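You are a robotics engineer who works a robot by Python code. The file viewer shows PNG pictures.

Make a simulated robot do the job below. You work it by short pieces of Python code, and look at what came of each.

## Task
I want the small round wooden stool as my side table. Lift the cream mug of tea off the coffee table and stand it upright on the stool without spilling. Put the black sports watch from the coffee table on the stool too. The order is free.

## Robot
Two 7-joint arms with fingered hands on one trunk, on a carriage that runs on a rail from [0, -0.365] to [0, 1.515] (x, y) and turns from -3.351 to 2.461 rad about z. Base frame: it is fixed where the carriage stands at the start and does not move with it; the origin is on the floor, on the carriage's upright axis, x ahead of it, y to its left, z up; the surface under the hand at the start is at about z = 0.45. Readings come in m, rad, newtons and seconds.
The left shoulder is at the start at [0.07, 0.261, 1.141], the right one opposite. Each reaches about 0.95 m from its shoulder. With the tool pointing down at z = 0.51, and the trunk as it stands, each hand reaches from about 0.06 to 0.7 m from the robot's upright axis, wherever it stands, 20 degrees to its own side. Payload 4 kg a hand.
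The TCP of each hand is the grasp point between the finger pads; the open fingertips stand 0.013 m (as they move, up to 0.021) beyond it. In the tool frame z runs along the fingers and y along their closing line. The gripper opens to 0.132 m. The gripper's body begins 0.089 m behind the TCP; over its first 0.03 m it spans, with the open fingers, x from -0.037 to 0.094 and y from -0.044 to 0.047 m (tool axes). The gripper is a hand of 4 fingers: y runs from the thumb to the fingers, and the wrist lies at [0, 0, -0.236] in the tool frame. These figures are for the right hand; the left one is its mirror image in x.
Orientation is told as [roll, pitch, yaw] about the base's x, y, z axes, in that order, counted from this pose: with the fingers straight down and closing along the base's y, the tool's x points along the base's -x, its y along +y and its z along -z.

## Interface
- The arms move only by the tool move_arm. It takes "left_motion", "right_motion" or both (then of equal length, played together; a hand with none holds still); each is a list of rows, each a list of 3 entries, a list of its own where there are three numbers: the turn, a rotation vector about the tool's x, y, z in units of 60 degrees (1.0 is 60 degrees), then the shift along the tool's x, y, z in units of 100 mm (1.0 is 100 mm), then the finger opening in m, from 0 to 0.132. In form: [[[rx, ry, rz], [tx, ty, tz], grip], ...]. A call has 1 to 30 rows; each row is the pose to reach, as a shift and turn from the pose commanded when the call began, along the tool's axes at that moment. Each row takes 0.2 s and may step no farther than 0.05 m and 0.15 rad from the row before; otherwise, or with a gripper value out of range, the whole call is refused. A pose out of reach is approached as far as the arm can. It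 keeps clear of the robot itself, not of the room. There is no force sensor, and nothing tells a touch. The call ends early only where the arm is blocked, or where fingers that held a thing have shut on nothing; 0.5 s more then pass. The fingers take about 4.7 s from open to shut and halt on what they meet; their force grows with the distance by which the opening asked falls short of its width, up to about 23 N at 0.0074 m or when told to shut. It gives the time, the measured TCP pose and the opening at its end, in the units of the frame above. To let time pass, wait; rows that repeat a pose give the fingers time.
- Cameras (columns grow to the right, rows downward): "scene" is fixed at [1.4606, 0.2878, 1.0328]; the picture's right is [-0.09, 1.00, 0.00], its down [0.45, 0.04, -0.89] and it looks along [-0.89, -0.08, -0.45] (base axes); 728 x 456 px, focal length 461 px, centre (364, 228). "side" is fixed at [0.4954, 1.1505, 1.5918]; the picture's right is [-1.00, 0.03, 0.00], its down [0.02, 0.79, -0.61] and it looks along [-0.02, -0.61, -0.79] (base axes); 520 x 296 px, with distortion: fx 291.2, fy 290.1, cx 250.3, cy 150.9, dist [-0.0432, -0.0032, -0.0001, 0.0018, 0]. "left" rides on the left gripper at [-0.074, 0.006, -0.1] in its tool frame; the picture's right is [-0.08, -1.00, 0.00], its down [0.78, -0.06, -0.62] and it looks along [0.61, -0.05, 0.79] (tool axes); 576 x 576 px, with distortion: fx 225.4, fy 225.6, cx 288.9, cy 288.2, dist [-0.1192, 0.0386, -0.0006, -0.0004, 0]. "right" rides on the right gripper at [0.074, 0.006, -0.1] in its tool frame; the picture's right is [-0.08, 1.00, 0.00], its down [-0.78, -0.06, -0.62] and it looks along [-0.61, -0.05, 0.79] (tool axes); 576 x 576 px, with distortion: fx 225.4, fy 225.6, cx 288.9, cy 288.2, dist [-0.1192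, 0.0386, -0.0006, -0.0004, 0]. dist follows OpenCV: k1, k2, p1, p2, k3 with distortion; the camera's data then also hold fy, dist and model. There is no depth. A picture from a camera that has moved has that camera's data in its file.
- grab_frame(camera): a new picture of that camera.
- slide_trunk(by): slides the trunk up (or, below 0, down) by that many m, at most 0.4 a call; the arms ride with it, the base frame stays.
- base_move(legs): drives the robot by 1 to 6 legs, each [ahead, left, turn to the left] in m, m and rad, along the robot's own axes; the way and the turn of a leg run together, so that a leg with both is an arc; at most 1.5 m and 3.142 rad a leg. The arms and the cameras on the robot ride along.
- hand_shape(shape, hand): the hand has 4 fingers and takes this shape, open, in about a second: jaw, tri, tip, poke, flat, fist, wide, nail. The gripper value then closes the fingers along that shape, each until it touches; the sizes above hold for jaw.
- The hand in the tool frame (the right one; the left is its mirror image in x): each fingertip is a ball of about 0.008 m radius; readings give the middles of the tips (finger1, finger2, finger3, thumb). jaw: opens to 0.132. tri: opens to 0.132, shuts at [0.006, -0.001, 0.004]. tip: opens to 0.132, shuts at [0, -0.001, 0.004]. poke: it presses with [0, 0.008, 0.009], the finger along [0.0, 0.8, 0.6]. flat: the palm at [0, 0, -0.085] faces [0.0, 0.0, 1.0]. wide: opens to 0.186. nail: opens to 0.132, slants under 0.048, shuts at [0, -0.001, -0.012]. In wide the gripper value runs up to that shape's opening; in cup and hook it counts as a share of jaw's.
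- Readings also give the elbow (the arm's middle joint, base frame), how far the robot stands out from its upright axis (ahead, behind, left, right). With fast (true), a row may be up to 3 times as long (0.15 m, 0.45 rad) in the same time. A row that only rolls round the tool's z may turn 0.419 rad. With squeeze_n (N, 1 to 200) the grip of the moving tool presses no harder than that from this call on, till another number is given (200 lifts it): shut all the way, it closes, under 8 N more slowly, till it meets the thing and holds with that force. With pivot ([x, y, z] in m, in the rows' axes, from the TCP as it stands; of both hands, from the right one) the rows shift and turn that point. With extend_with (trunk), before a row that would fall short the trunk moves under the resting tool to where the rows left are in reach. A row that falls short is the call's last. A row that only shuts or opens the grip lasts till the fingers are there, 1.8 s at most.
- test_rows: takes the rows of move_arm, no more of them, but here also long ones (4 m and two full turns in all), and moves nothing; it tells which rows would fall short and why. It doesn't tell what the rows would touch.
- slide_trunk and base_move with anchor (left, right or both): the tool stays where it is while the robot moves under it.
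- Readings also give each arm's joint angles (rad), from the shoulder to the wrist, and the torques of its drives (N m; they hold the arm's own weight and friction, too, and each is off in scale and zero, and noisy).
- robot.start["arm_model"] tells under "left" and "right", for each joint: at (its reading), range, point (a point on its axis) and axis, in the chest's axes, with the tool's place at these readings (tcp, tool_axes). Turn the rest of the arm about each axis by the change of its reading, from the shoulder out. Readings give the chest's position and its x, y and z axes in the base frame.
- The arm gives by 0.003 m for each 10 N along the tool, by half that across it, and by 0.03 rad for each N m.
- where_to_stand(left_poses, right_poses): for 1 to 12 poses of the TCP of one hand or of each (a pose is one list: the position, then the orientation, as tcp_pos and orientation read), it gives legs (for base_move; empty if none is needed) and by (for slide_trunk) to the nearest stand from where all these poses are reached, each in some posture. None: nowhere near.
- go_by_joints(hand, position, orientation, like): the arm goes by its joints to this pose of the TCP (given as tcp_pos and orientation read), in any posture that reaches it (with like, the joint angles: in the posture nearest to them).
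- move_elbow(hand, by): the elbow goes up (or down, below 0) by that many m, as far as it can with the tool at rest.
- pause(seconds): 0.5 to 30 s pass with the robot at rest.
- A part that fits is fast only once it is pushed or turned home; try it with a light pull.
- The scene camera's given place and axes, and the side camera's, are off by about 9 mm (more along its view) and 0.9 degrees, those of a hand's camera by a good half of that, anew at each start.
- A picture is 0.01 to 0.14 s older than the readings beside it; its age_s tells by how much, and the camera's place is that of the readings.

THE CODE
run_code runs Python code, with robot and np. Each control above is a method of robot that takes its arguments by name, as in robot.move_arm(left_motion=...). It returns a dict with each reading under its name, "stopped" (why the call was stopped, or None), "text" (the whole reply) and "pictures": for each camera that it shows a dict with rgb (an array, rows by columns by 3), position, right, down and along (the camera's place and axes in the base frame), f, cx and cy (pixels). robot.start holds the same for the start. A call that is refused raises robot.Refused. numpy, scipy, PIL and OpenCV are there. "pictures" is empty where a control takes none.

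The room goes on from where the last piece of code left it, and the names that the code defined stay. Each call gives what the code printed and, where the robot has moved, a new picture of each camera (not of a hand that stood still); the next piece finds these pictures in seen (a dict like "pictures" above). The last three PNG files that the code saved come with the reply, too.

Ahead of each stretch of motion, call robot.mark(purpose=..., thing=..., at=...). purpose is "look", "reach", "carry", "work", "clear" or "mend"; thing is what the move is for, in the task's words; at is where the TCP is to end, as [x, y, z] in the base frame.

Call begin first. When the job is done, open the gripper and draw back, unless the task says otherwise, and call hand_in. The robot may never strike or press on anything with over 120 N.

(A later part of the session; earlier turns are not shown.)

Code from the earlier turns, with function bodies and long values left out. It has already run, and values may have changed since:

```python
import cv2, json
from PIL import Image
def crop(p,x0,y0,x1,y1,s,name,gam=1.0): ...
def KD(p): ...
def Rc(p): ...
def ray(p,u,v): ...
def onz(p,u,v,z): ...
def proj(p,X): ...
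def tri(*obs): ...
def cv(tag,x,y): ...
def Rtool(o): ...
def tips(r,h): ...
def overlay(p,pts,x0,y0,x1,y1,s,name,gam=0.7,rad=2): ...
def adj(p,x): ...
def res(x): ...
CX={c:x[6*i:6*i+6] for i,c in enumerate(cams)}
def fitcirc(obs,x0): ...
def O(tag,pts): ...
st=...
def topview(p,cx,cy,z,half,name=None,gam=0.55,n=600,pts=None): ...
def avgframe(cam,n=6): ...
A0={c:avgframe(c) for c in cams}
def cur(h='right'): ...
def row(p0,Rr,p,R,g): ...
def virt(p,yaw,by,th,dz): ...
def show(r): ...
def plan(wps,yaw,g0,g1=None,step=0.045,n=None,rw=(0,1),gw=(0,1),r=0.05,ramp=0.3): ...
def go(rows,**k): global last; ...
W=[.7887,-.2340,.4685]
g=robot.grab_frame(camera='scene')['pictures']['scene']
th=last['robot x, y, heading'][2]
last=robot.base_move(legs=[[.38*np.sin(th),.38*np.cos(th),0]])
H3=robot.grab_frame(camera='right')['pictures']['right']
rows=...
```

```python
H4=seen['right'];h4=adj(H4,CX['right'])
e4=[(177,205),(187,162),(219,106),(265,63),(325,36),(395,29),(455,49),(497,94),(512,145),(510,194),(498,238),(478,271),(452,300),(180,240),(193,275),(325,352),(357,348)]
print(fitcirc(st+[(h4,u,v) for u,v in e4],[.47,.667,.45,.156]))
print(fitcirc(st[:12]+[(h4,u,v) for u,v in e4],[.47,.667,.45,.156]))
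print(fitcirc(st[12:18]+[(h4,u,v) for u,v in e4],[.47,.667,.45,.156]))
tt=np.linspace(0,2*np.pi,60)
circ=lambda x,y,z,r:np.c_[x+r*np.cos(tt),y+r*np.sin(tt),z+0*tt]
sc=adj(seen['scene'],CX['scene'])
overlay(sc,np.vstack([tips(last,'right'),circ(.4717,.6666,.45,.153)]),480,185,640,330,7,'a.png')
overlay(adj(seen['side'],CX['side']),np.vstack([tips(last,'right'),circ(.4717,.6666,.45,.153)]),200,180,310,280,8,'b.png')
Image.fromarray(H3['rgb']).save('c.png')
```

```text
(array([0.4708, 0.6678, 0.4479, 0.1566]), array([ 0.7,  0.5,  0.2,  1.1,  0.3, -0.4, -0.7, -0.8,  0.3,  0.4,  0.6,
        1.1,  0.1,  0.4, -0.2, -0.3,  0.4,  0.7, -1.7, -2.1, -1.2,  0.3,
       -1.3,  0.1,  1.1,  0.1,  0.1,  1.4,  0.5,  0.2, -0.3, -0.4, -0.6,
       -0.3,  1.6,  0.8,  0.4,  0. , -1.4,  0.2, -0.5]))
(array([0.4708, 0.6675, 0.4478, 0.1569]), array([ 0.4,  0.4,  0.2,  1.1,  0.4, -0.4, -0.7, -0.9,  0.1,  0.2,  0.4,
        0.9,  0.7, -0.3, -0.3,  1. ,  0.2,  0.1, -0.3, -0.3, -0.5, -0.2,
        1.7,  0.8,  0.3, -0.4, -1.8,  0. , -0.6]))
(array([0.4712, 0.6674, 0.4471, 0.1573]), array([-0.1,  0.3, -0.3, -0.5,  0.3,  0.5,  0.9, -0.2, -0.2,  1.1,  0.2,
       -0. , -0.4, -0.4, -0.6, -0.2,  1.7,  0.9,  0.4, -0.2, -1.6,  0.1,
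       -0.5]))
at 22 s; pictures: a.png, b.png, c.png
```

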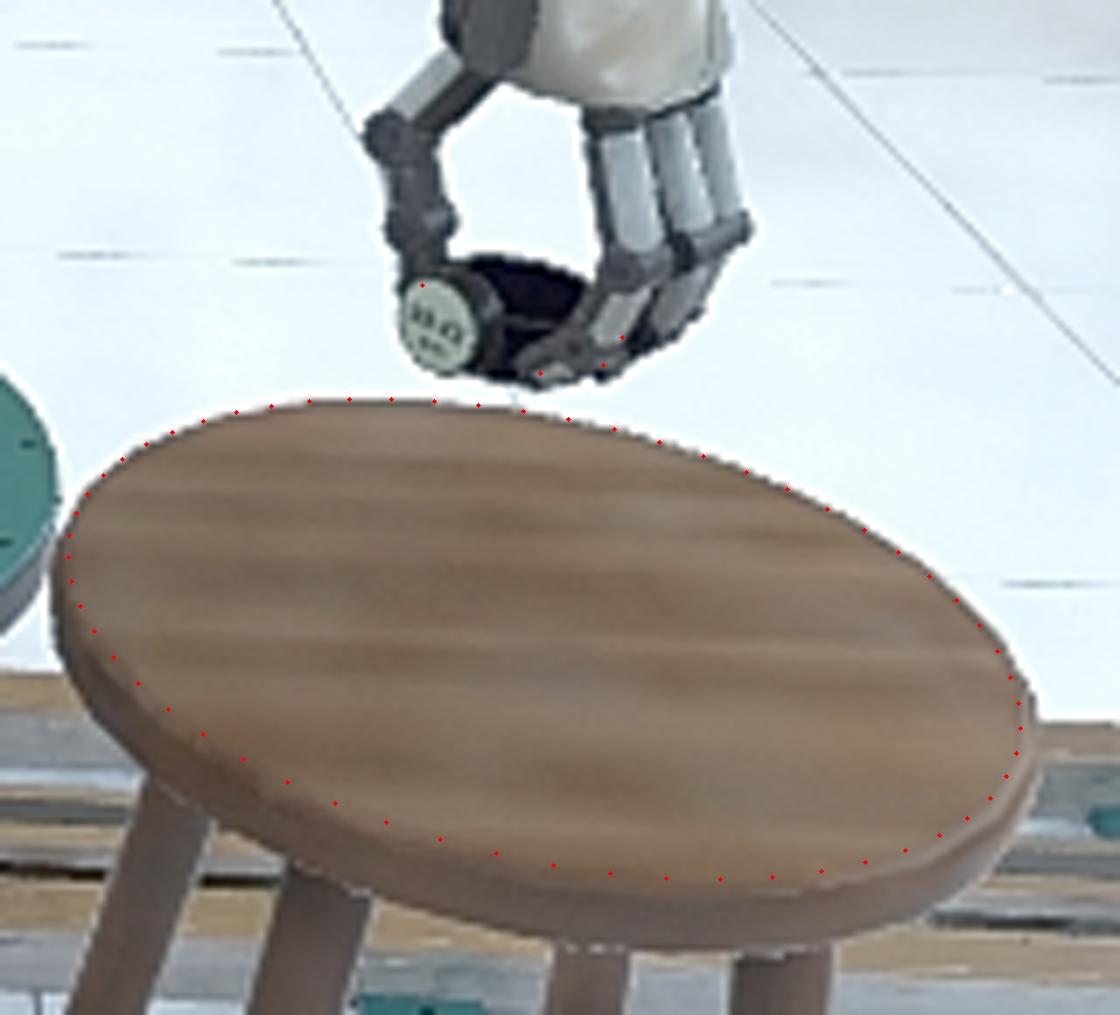

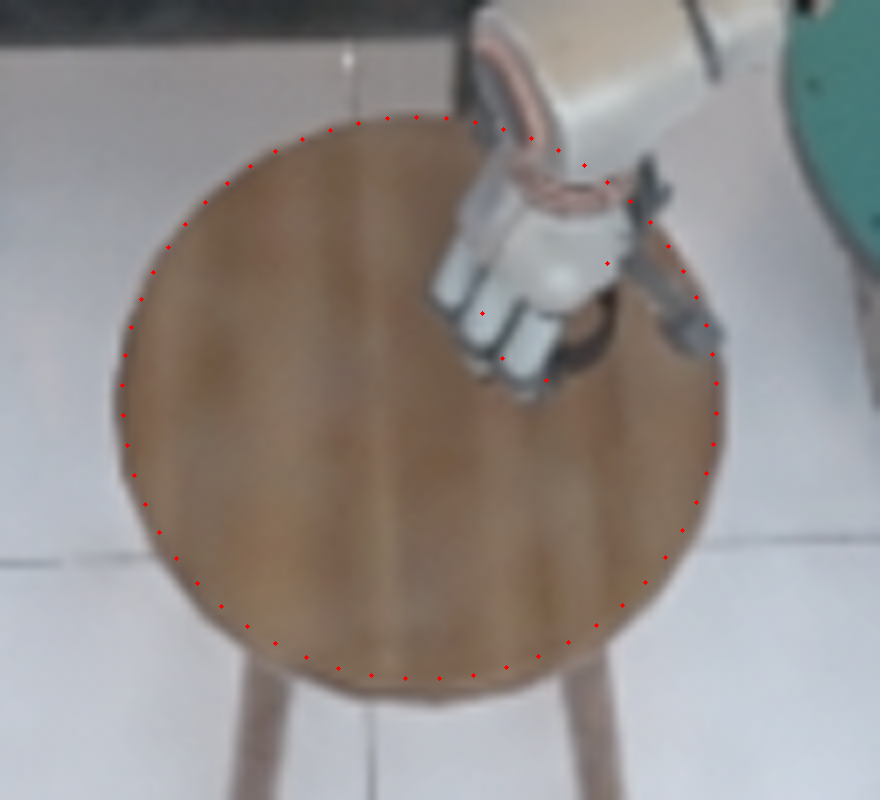

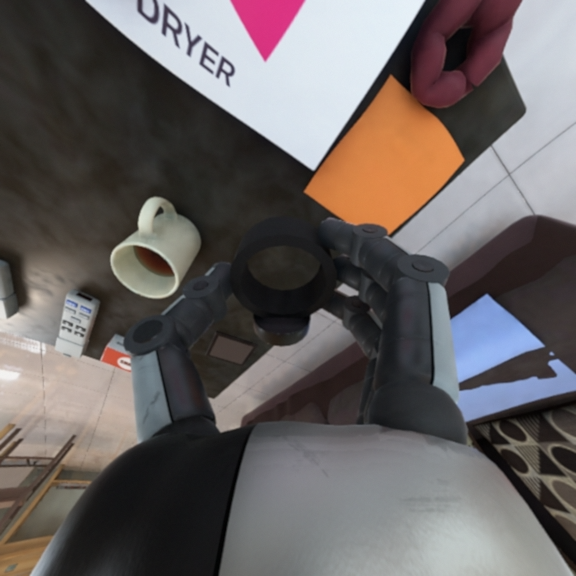

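```python
PW=[.405,.669,.4655]
robot.mark(purpose='carry',thing='black sports watch',at=PW)
go(plan([PW],-.868,0.0,step=.02))
g=robot.grab_frame(camera='scene')['pictures']['scene'];crop(g,500,210,620,300,8,'a.png',.7)
if not last['stopped'] and last['right_tcp_pos'][2]<.470:
    robot.mark(purpose='clear',thing='black sports watch',at=[.405,.669,.56])
    go([[[0,0,0],[0,0,0],.08]])
```

```text
{'stopped': None, 't': 23.0, 'right_tcp_pos': [0.4043, 0.6695, 0.4665], 'right_orientation': [0.004, 0.005, -0.873], 'right_opening': 0.0492, 'right_fingertips': [[0.0229, 0.0261, 0.0041], [0.0002, 0.0339, 0.0051], [-0.0231, 0.0249, 0.0051], [0.0007, -0.0381, 0.0022]], 'right_joint angles': [0.904, 0.119, -1.587, 1.525, 0.908, -1.452, 1.283], 'right_joint torques': [15.62, -2.79, 4.81, 3.32, -0.64, -0.15, 0.04], 'right_elbow': [0.4506, 0.3353, 0.7602], 'left_tcp_pos': [0.0496, 0.8682, 0.5508], 'left_elbow': [-0.2442, 0.7371, 0.668], 'robot x, y, heading': [0.003, 0.3849, 0.531], 'chest position': [-0.0011, 0.3863, 0.9906]}
{'stopped': None, 't': 24.6, 'right_tcp_pos': [0.4043, 0.6687, 0.465], 'right_orientation': [0.002, 0.005, -0.873], 'right_opening': 0.0816, 'right_fingertips': [[0.0233, 0.0499, 0.0054], [0.0001, 0.0475, 0.0055], [-0.0235, 0.0489, 0.0048], [0.0, -0.0503, 0.0028]], 'right_joint angles': [0.902, 0.119, -1.588, 1.525, 0.906, -1.45, 1.285], 'right_joint torques': [18.73, -4.1, 7.04, 3.8, -0.79, -0.03, 0.03], 'right_elbow': [0.4521, 0.3314, 0.7596], 'left_tcp_pos': [0.0498, 0.8683, 0.5507], 'left_elbow': [-0.2442, 0.7371, 0.668], 'robot x, y, heading': [0.003, 0.3849, 0.531], 'chest position': [-0.0007, 0.3866, 0.9905]}
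at 25 s; pictures: scene, right, side, a.png
```

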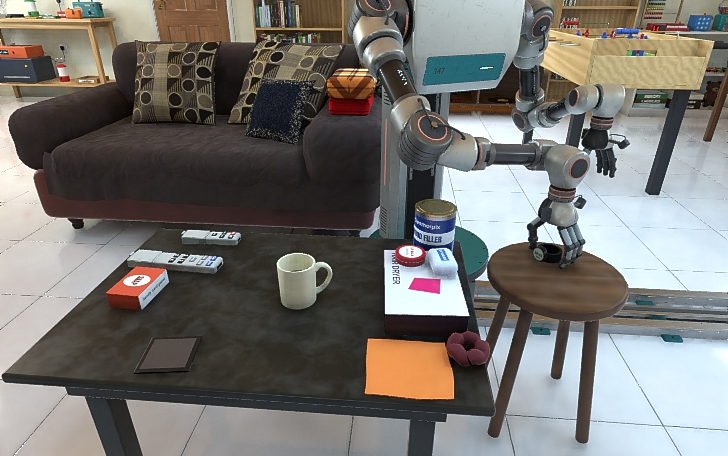

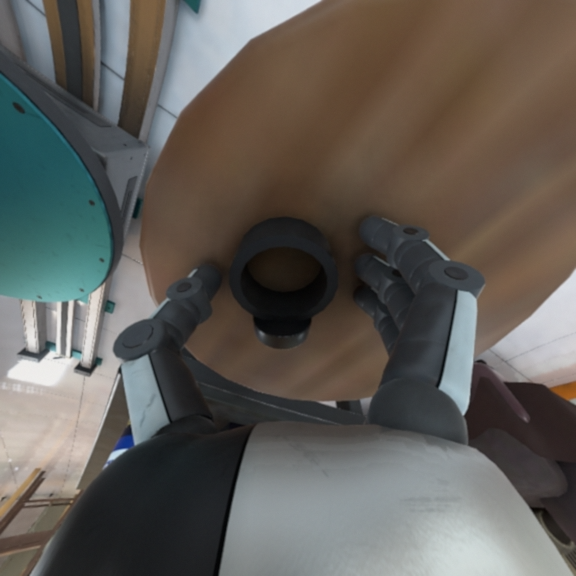

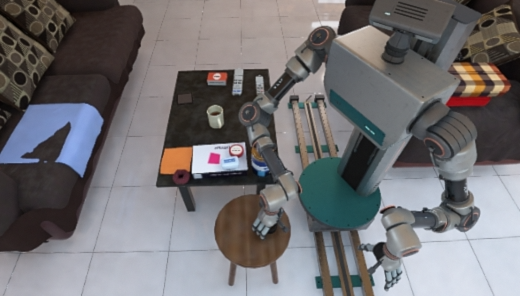

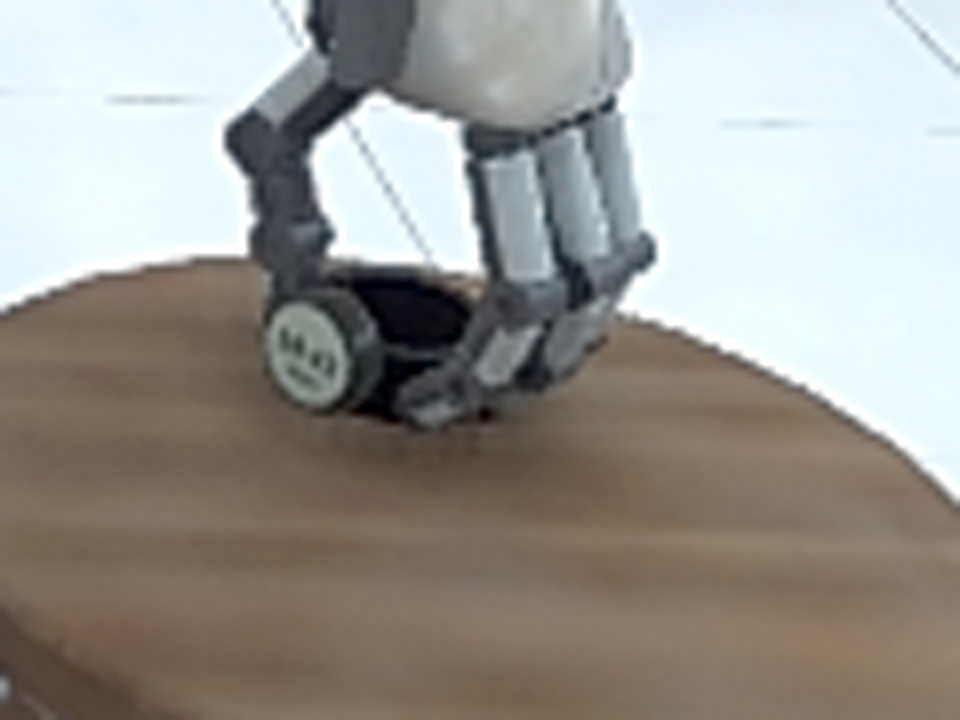

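```python
robot.mark(purpose='reach',thing='cream mug of tea',at=[.642,.076,.515])
rows=plan([[.405,.669,.645],[.642,.076,.645],[.642,.076,.595]],-1.205,.08,.125,rw=(.12,.85),gw=(.15,.8),r=.10,ramp=.22)
t=robot.test_rows(right_motion=rows)['text'];print(len(rows),t)
if t.startswith('every'):
    go(rows)
    H5=avgframe('right',3);h5=adj(H5,CX['right'])
    sc=adj(robot.grab_frame(camera='scene')['pictures']['scene'],CX['scene'])
    Image.fromarray(np.hstack([topview(h,.642,.076,.546,.1,n=700,pts=np.vstack([tips(last,'right'),last['right_tcp_pos']]),gam=1) for h in(h5,sc)])).save('a.png')
    overlay(sc,tips(last,'right'),240,160,370,320,6,'b.png')
```

```text
22 every row is in reach
right fingertips at the last pose, as now bent (base frame): [[0.679, 0.116, 0.592], [0.686, 0.094, 0.592], [0.695, 0.073, 0.592], [0.594, 0.059, 0.594]]
{'stopped': None, 't': 29.4, 'right_tcp_pos': [0.6424, 0.0787, 0.5952], 'right_orientation': [0.004, -0.004, -1.206], 'right_opening': 0.1246, 'right_fingertips': [[0.0225, 0.0712, 0.0051], [-0.0001, 0.0707, 0.005], [-0.0225, 0.0706, 0.0051], [-0.0003, -0.0727, 0.003]], 'right_joint angles': [0.82, 1.593, -1.312, 2.002, 1.361, -1.121, 0.627], 'right_joint torques': [7.42, 13.01, 8.01, -0.15, -0.87, 0.12, 0.1], 'right_elbow': [0.4011, -0.1151, 0.9811], 'left_tcp_pos': [0.0498, 0.8682, 0.5507], 'left_elbow': [-0.2442, 0.7371, 0.668], 'robot x, y, heading': [0.003, 0.3849, 0.531], 'chest position': [-0.0005, 0.3861, 0.9905]}
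at 29 s; pictures: scene, right, side, a.png, b.png
```

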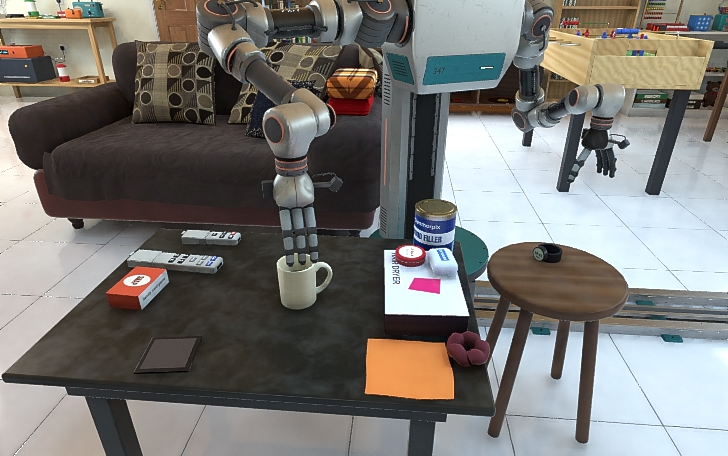

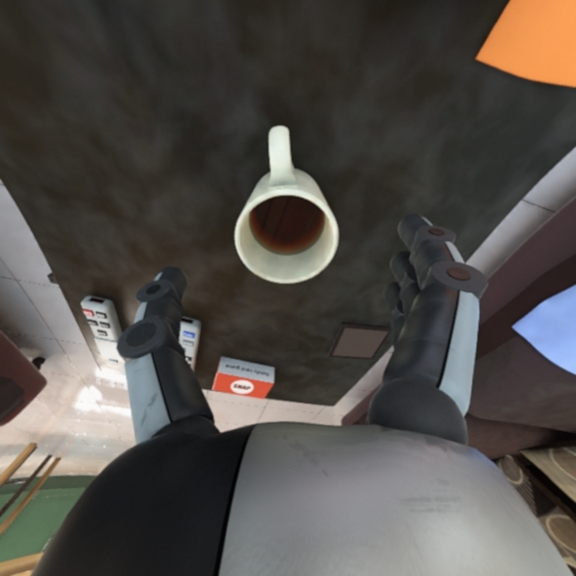

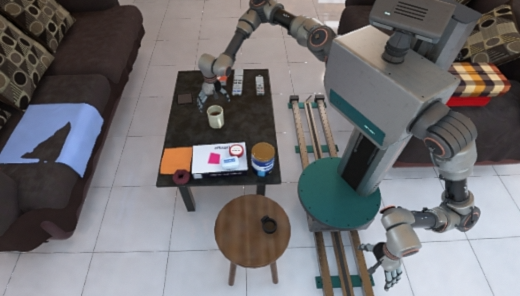

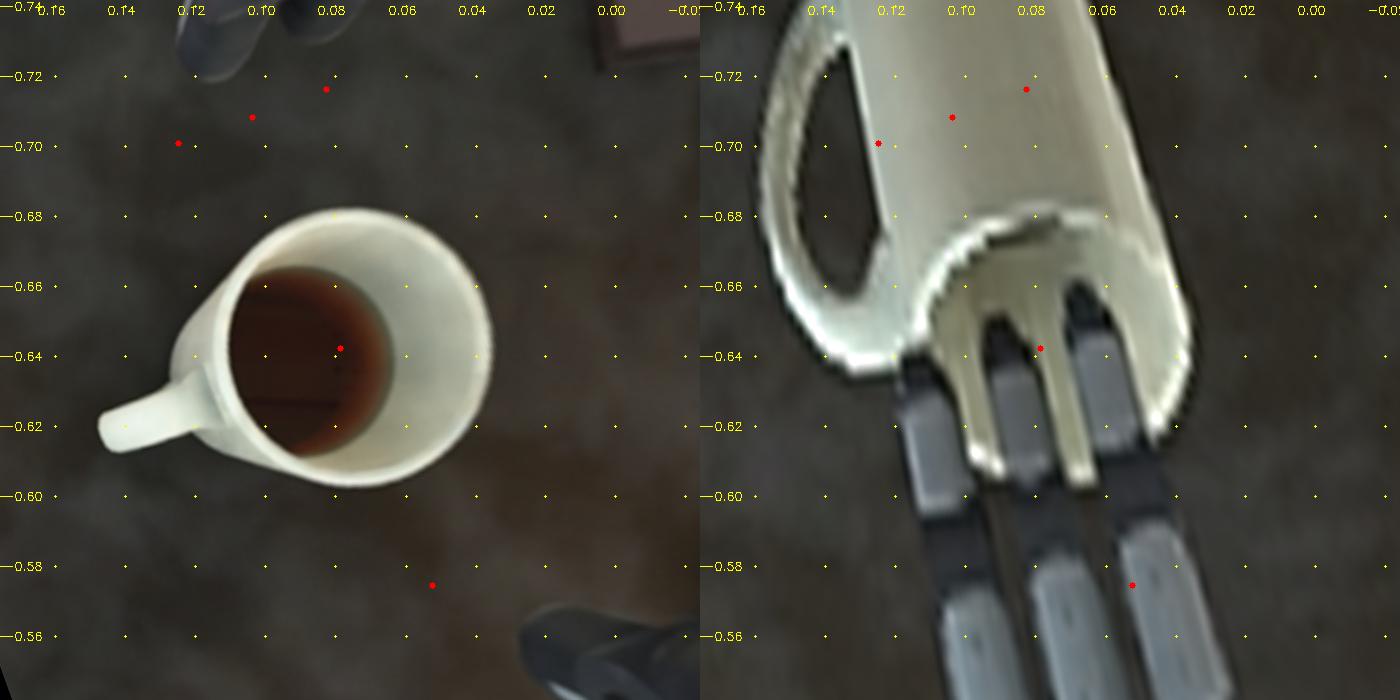

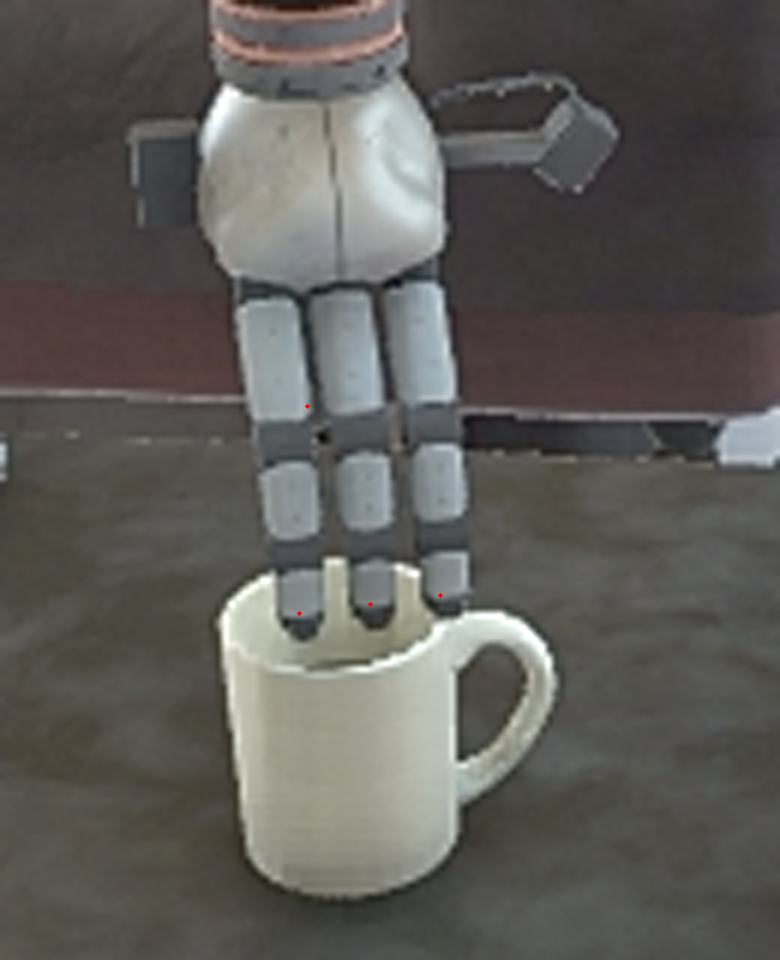

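```python
M=[.6435,.0757,.517]
robot.mark(purpose='reach',thing='cream mug of tea',at=M)
rows=plan([M],-1.205,.125,.106,step=.03,gw=(.3,1))
rows.append([rows[-1][0],rows[-1][1],0.0])
go(rows,squeeze_n=22)
sc=adj(robot.grab_frame(camera='scene')['pictures']['scene'],CX['scene'])
overlay(sc,np.vstack([tips(last,'right'),circ(.6424,.0757,.5457,.0406)[::3],circ(.6424,.0757,.451,.039)[::3]]),240,190,370,320,7,'b.png')
```

```text
{'stopped': None, 't': 33.3, 'right_tcp_pos': [0.6448, 0.0754, 0.5177], 'right_orientation': [-0.002, -0.003, -1.207], 'right_opening': 0.066, 'right_fingertips': [[0.0229, 0.0357, 0.0054], [0.001, 0.0414, 0.0043], [-0.0234, 0.0358, 0.005], [0.0, -0.0479, 0.0028]], 'right_joint angles': [0.723, 1.484, -1.375, 1.864, 1.278, -0.979, 0.628], 'right_joint torques': [9.11, 14.28, 8.2, 0.23, -0.96, 0.22, 0.08], 'right_elbow': [0.4187, -0.0967, 0.9469], 'left_tcp_pos': [0.0498, 0.8682, 0.5507], 'left_elbow': [-0.2442, 0.7371, 0.668], 'robot x, y, heading': [0.003, 0.3849, 0.531], 'chest position': [-0.0004, 0.386, 0.9904]}
at 33 s; pictures: scene, right, side, b.png
```

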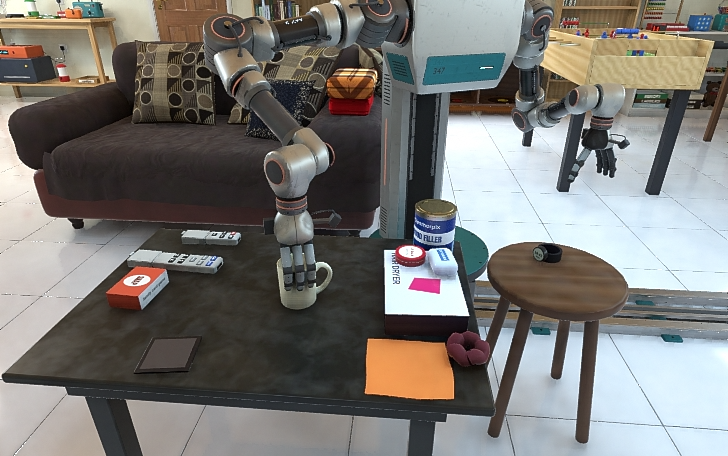

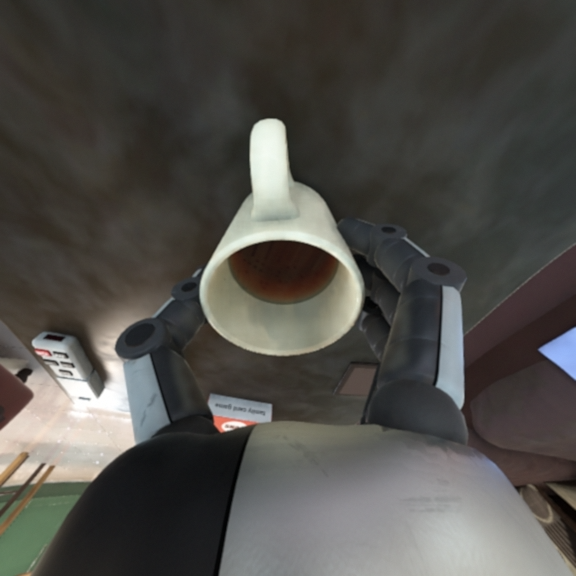

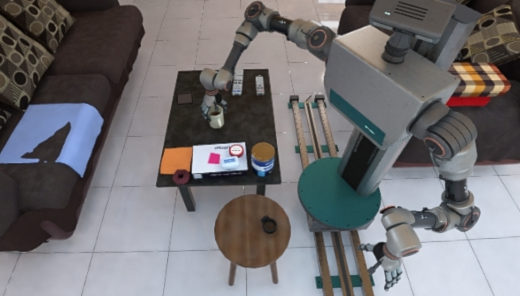

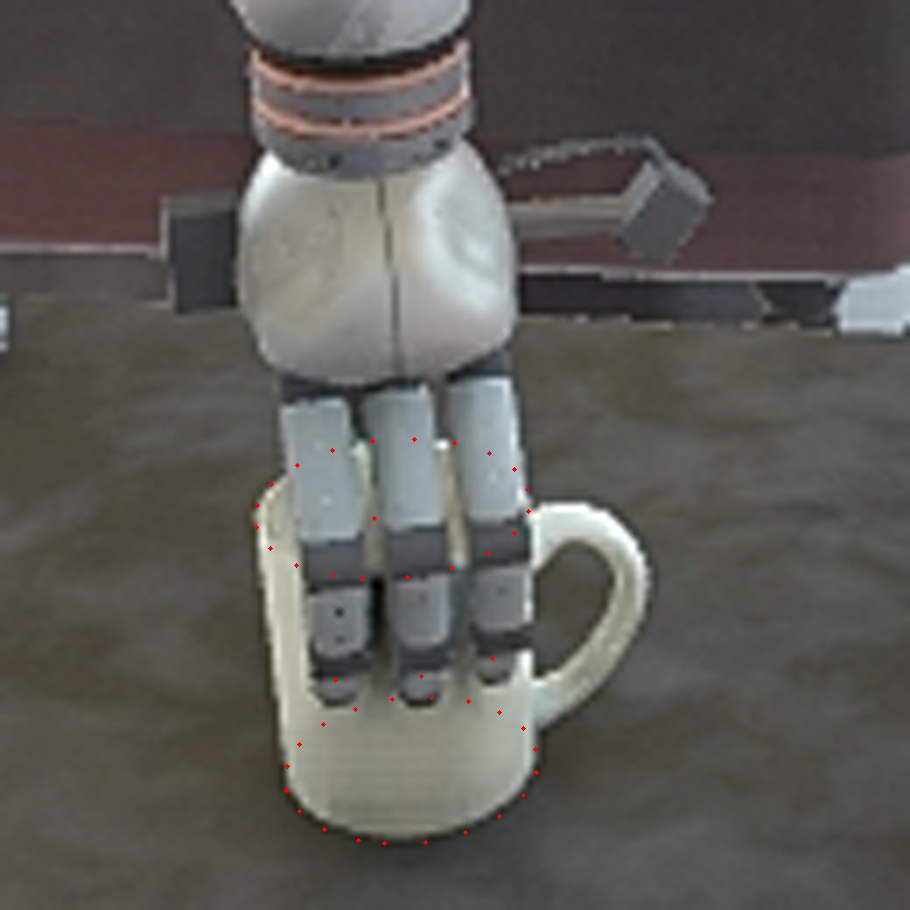

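```python
GM=seen['right'];zM=last['right_tcp_pos'][2]
robot.mark(purpose='carry',thing='cream mug of tea',at=[.525,.665,.517])
go(plan([[.6445,.0755,.555]],-1.207,0.0,step=.015))
H6=robot.grab_frame(camera='right')['pictures']['right']
Image.fromarray(cv2.resize(np.hstack([GM['rgb'][100:380,160:420],H6['rgb'][100:380,160:420]]),None,fx=3,fy=3,interpolation=cv2.INTER_CUBIC)).save('a.png')
crop(robot.grab_frame(camera='scene')['pictures']['scene'],240,190,370,320,7,'b.png',.7)
```

```text
{'stopped': None, 't': 34.6, 'right_tcp_pos': [0.6441, 0.0738, 0.5558], 'right_orientation': [0.003, 0.007, -1.205], 'right_opening': 0.066, 'right_fingertips': [[0.0229, 0.0357, 0.0054], [0.001, 0.0414, 0.0043], [-0.0234, 0.0358, 0.005], [0.0, -0.0479, 0.0028]], 'right_joint angles': [0.75, 1.548, -1.333, 1.937, 1.325, -1.035, 0.618], 'right_joint torques': [9.86, 15.26, 9.71, 0.51, -0.94, -0.09, 0.13], 'right_elbow': [0.4089, -0.1071, 0.9661], 'left_tcp_pos': [0.05, 0.8681, 0.5508], 'left_elbow': [-0.2442, 0.7371, 0.668], 'robot x, y, heading': [0.003, 0.3849, 0.531], 'chest position': [-0.0, 0.3858, 0.9904]}
at 35 s; pictures: scene, right, side, a.png, b.png
```

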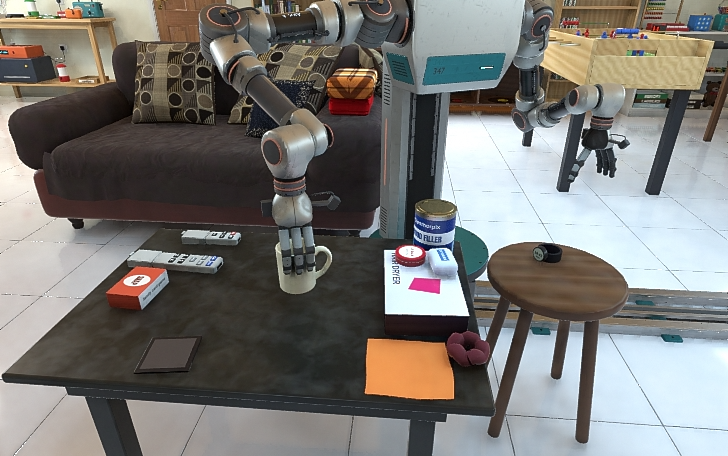

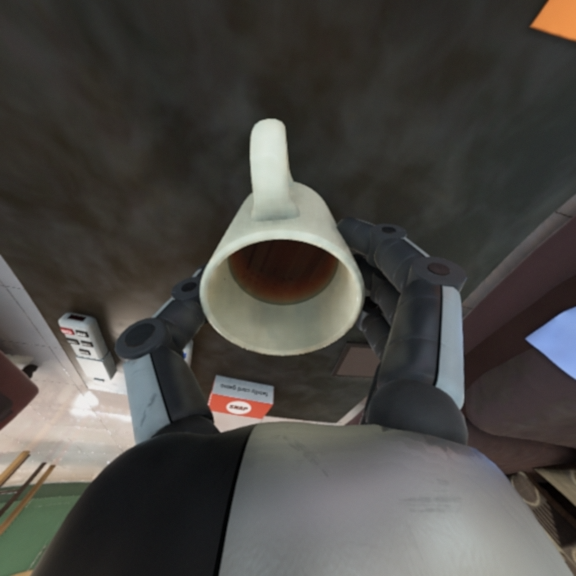

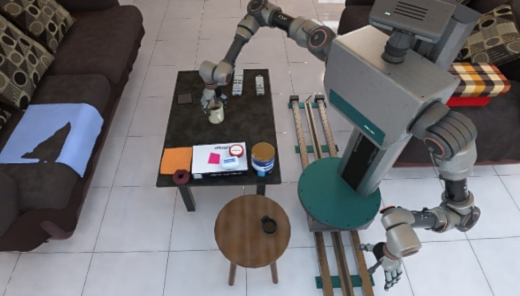

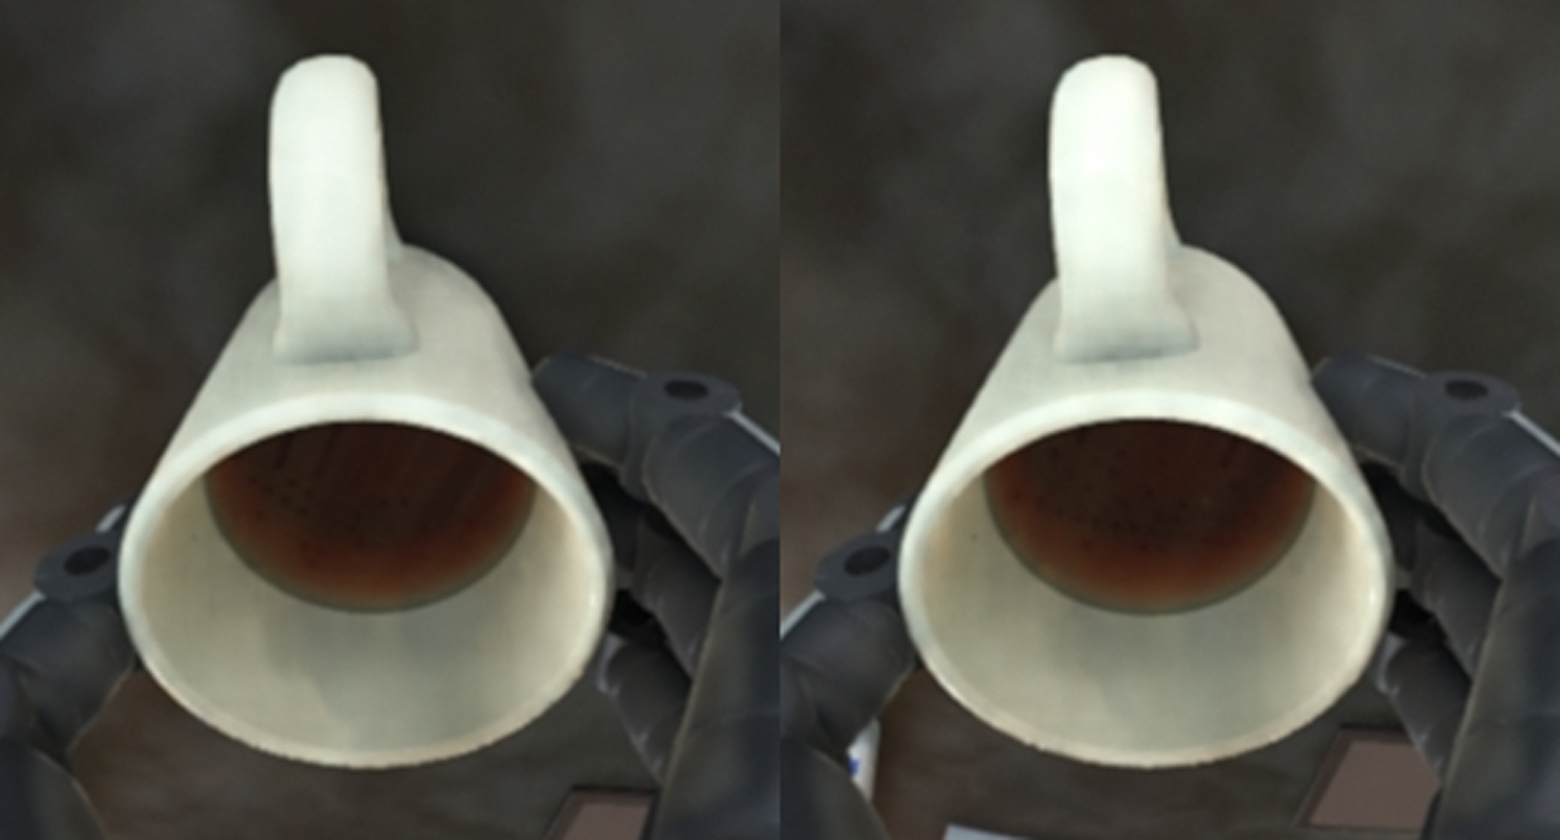

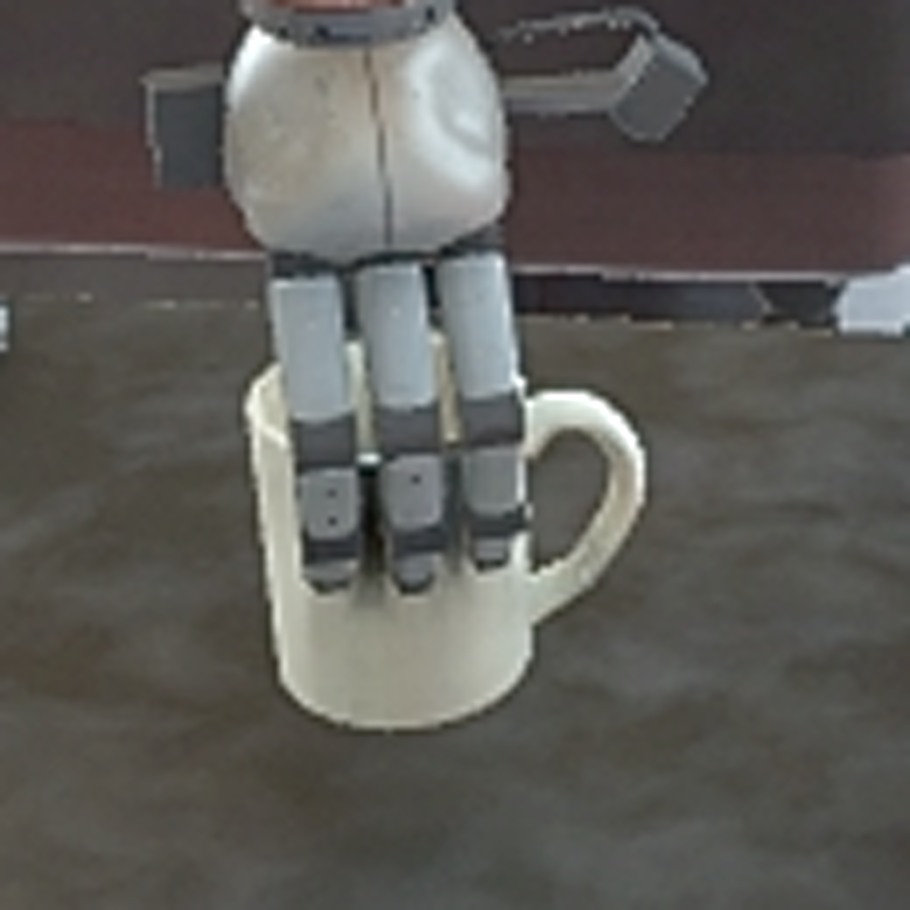

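```python
rows=plan([[.644,.076,.665],[.522,.665,.665],[.522,.665,.54]],-1.207,0.0,n=30,r=.10,ramp=.28)
t=robot.test_rows(right_motion=rows)['text'];print(len(rows),t, np.linalg.norm(np.diff([r[1] for r in rows],axis=0),axis=1).max())
if t.startswith('every'):
    go(rows)
    crop(robot.grab_frame(camera='scene')['pictures']['scene'],480,185,640,330,6,'b.png',.8)
```

```text
30 every row is in reach
right fingertips at the last pose, as now bent (base frame): [[0.544, 0.699, 0.533], [0.558, 0.68, 0.533], [0.56, 0.656, 0.533], [0.475, 0.648, 0.535]] 0.3195307676391217
{'stopped': None, 't': 41.1, 'right_tcp_pos': [0.5184, 0.665, 0.5393], 'right_orientation': [-0.005, 0.001, -1.205], 'right_opening': 0.0659, 'right_fingertips': [[0.0229, 0.0357, 0.0054], [0.001, 0.0414, 0.0043], [-0.0234, 0.0358, 0.005], [0.0, -0.0479, 0.0028]], 'right_joint angles': [1.07, 0.199, -1.485, 1.452, 1.091, -1.496, 1.414], 'right_joint torques': [24.06, -1.55, 9.03, 4.07, -1.16, -0.03, 0.15], 'right_elbow': [0.4956, 0.3242, 0.8173], 'left_tcp_pos': [0.0499, 0.8683, 0.5505], 'left_elbow': [-0.2442, 0.7371, 0.668], 'robot x, y, heading': [0.003, 0.3849, 0.531], 'chest position': [-0.0002, 0.3863, 0.9902]}
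at 41 s; pictures: scene, right, side, b.png
```

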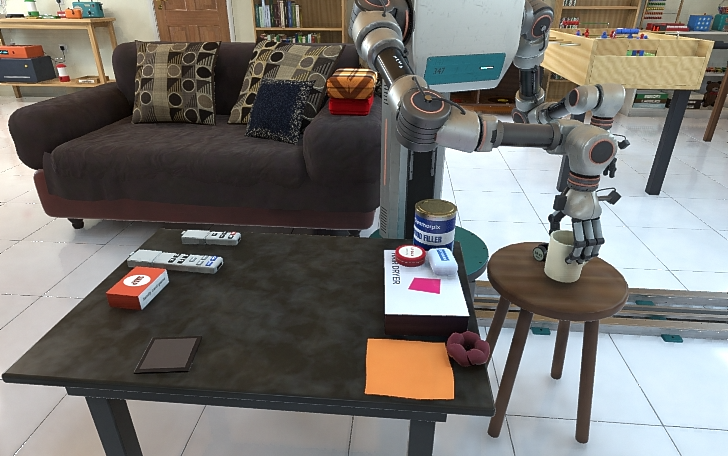

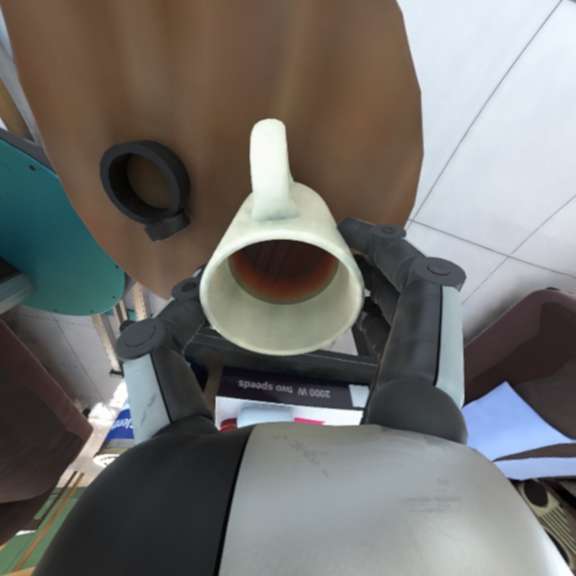

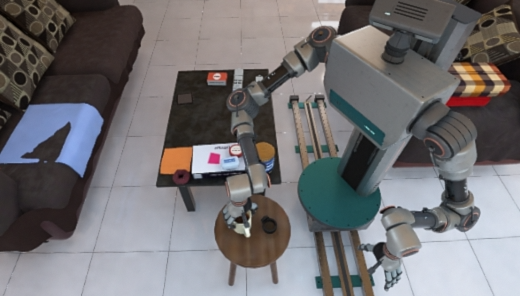

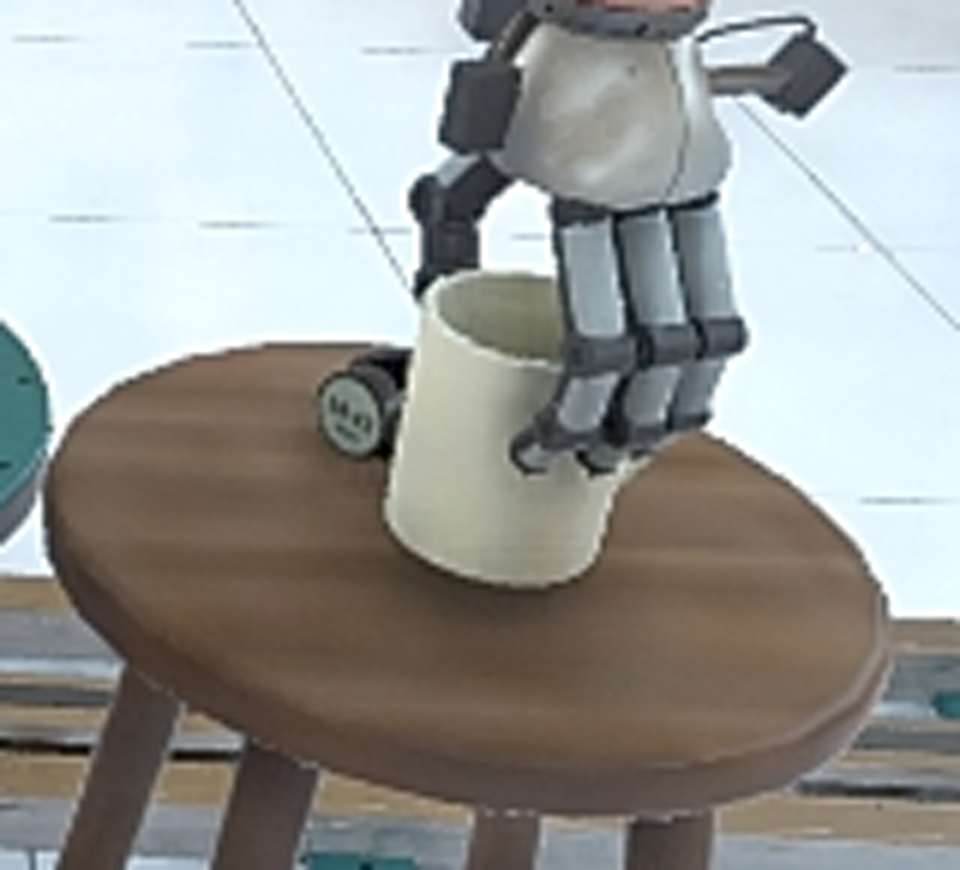

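```python
PM=[.5185,.665,.5160]
robot.mark(purpose='carry',thing='cream mug of tea',at=PM)
go(plan([PM],-1.205,0.0,step=.008))
crop(robot.grab_frame(camera='scene')['pictures']['scene'],480,185,640,330,6,'b.png',.8)
```

```text
{'stopped': None, 't': 42.0, 'right_tcp_pos': [0.5206, 0.6652, 0.5174], 'right_orientation': [0.004, -0.005, -1.203], 'right_opening': 0.0659, 'right_fingertips': [[0.0229, 0.0357, 0.0054], [0.001, 0.0414, 0.0043], [-0.0234, 0.0358, 0.005], [0.0, -0.0479, 0.0028]], 'right_joint angles': [1.045, 0.182, -1.501, 1.403, 1.063, -1.461, 1.396], 'right_joint torques': [20.42, -2.05, 6.96, 2.06, -0.76, 0.11, 0.08], 'right_elbow': [0.4895, 0.3261, 0.8052], 'left_tcp_pos': [0.0498, 0.8682, 0.5508], 'left_elbow': [-0.2442, 0.7371, 0.668], 'robot x, y, heading': [0.003, 0.3849, 0.531], 'chest position': [-0.0006, 0.3859, 0.9903]}
at 42 s; pictures: scene, right, side, b.png
```

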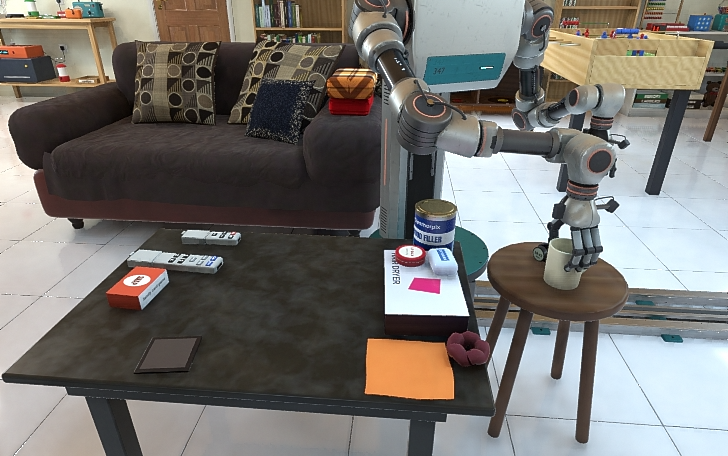

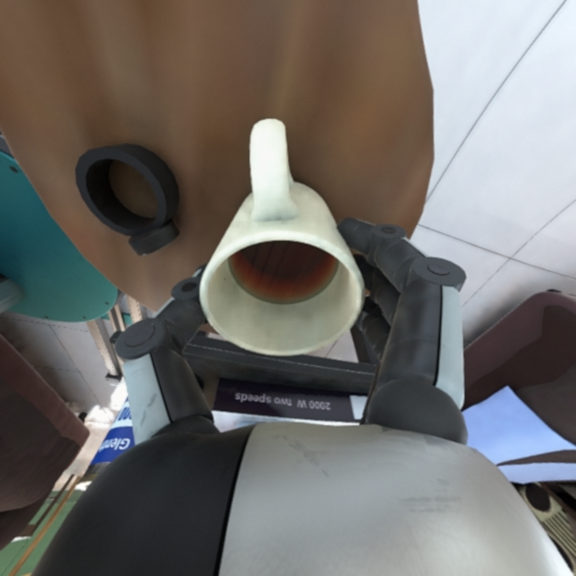

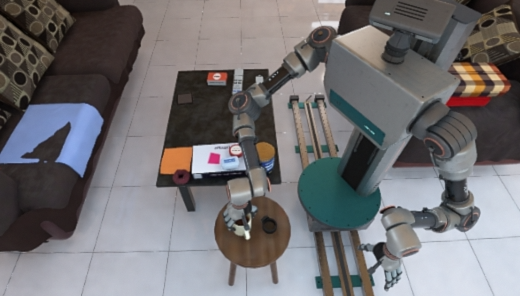

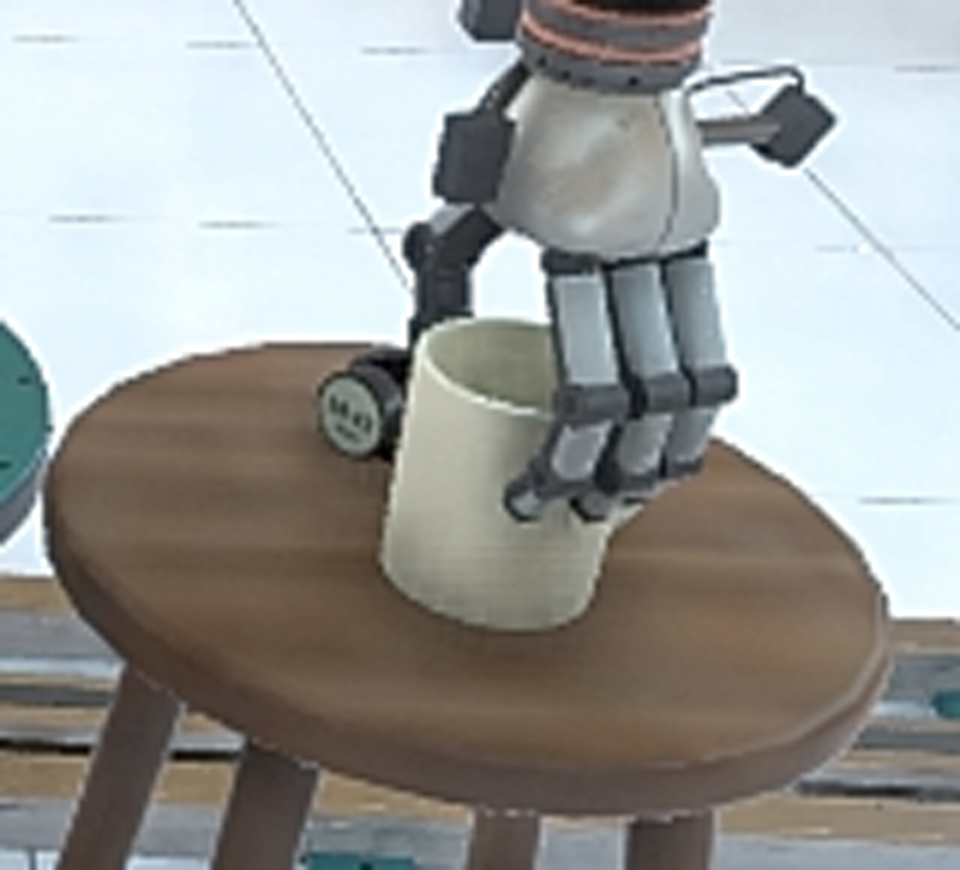

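```python
E=[.47,.585,.68]
robot.mark(purpose='clear',thing='cream mug of tea',at=E)
go([[[0,0,0],[0,0,0],.108]])
if last['right_opening']>.098:
    rows=plan([[.520,.665,.66],E],-1.205,.108,r=.06,step=.04)
    t=robot.test_rows(right_motion=rows)['text'];print(t)
    if t.startswith('every'): go(rows)
fs=avgframe('scene',3);fd=avgframe('side',3)
crop(fs,480,185,640,330,6,'a.png',.8)
Image.fromarray(np.vstack([A0['scene']['rgb'][180:],fs['rgb'][180:],np.clip(np.abs(fs['rgb'][180:].astype(int)-A0['scene']['rgb'][180:])*3,0,255).astype(np.uint8)])).resize((1310,1490)).save('b.png')
```

```text
{'stopped': None, 't': 43.8, 'right_tcp_pos': [0.5192, 0.6664, 0.5155], 'right_orientation': [0.004, -0.005, -1.205], 'right_opening': 0.1074, 'right_fingertips': [[0.0232, 0.0608, 0.0064], [-0.0002, 0.0607, 0.0047], [-0.0224, 0.0606, 0.0066], [0.0002, -0.063, 0.0032]], 'right_joint angles': [1.044, 0.18, -1.503, 1.398, 1.059, -1.457, 1.395], 'right_joint torques': [21.67, -1.52, 7.82, 2.56, -0.85, 0.01, -0.04], 'right_elbow': [0.4892, 0.3308, 0.806], 'left_tcp_pos': [0.0498, 0.8683, 0.5506], 'left_elbow': [-0.2442, 0.7371, 0.668], 'robot x, y, heading': [0.003, 0.3849, 0.531], 'chest position': [-0.0005, 0.3861, 0.9902]}
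every row is in reach
right fingertips at the last pose, as now bent (base frame): [[0.519, 0.627, 0.673], [0.527, 0.605, 0.674], [0.535, 0.584, 0.673], [0.411, 0.561, 0.676]]
{'stopped': None, 't': 45.9, 'right_tcp_pos': [0.4703, 0.5833, 0.6807], 'right_orientation': [0.006, -0.003, -1.205], 'right_opening': 0.1075, 'right_fingertips': [[0.0232, 0.0608, 0.0064], [0.0, 0.0622, 0.005], [-0.0224, 0.0606, 0.0066], [0.0003, -0.063, 0.0037]], 'right_joint angles': [1.201, 0.435, -1.381, 2.032, 1.276, -1.744, 1.703], 'right_joint torques': [19.23, 0.32, 8.22, 2.02, -0.83, 0.04, 0.04], 'right_elbow': [0.5415, 0.2498, 0.8682], 'left_tcp_pos': [0.0498, 0.8683, 0.5506], 'left_elbow': [-0.2442, 0.7371, 0.668], 'robot x, y, heading': [0.003, 0.3849, 0.531], 'chest position': [-0.0004, 0.3862, 0.9902]}
at 46 s; pictures: scene, right, side, a.png, b.png
```

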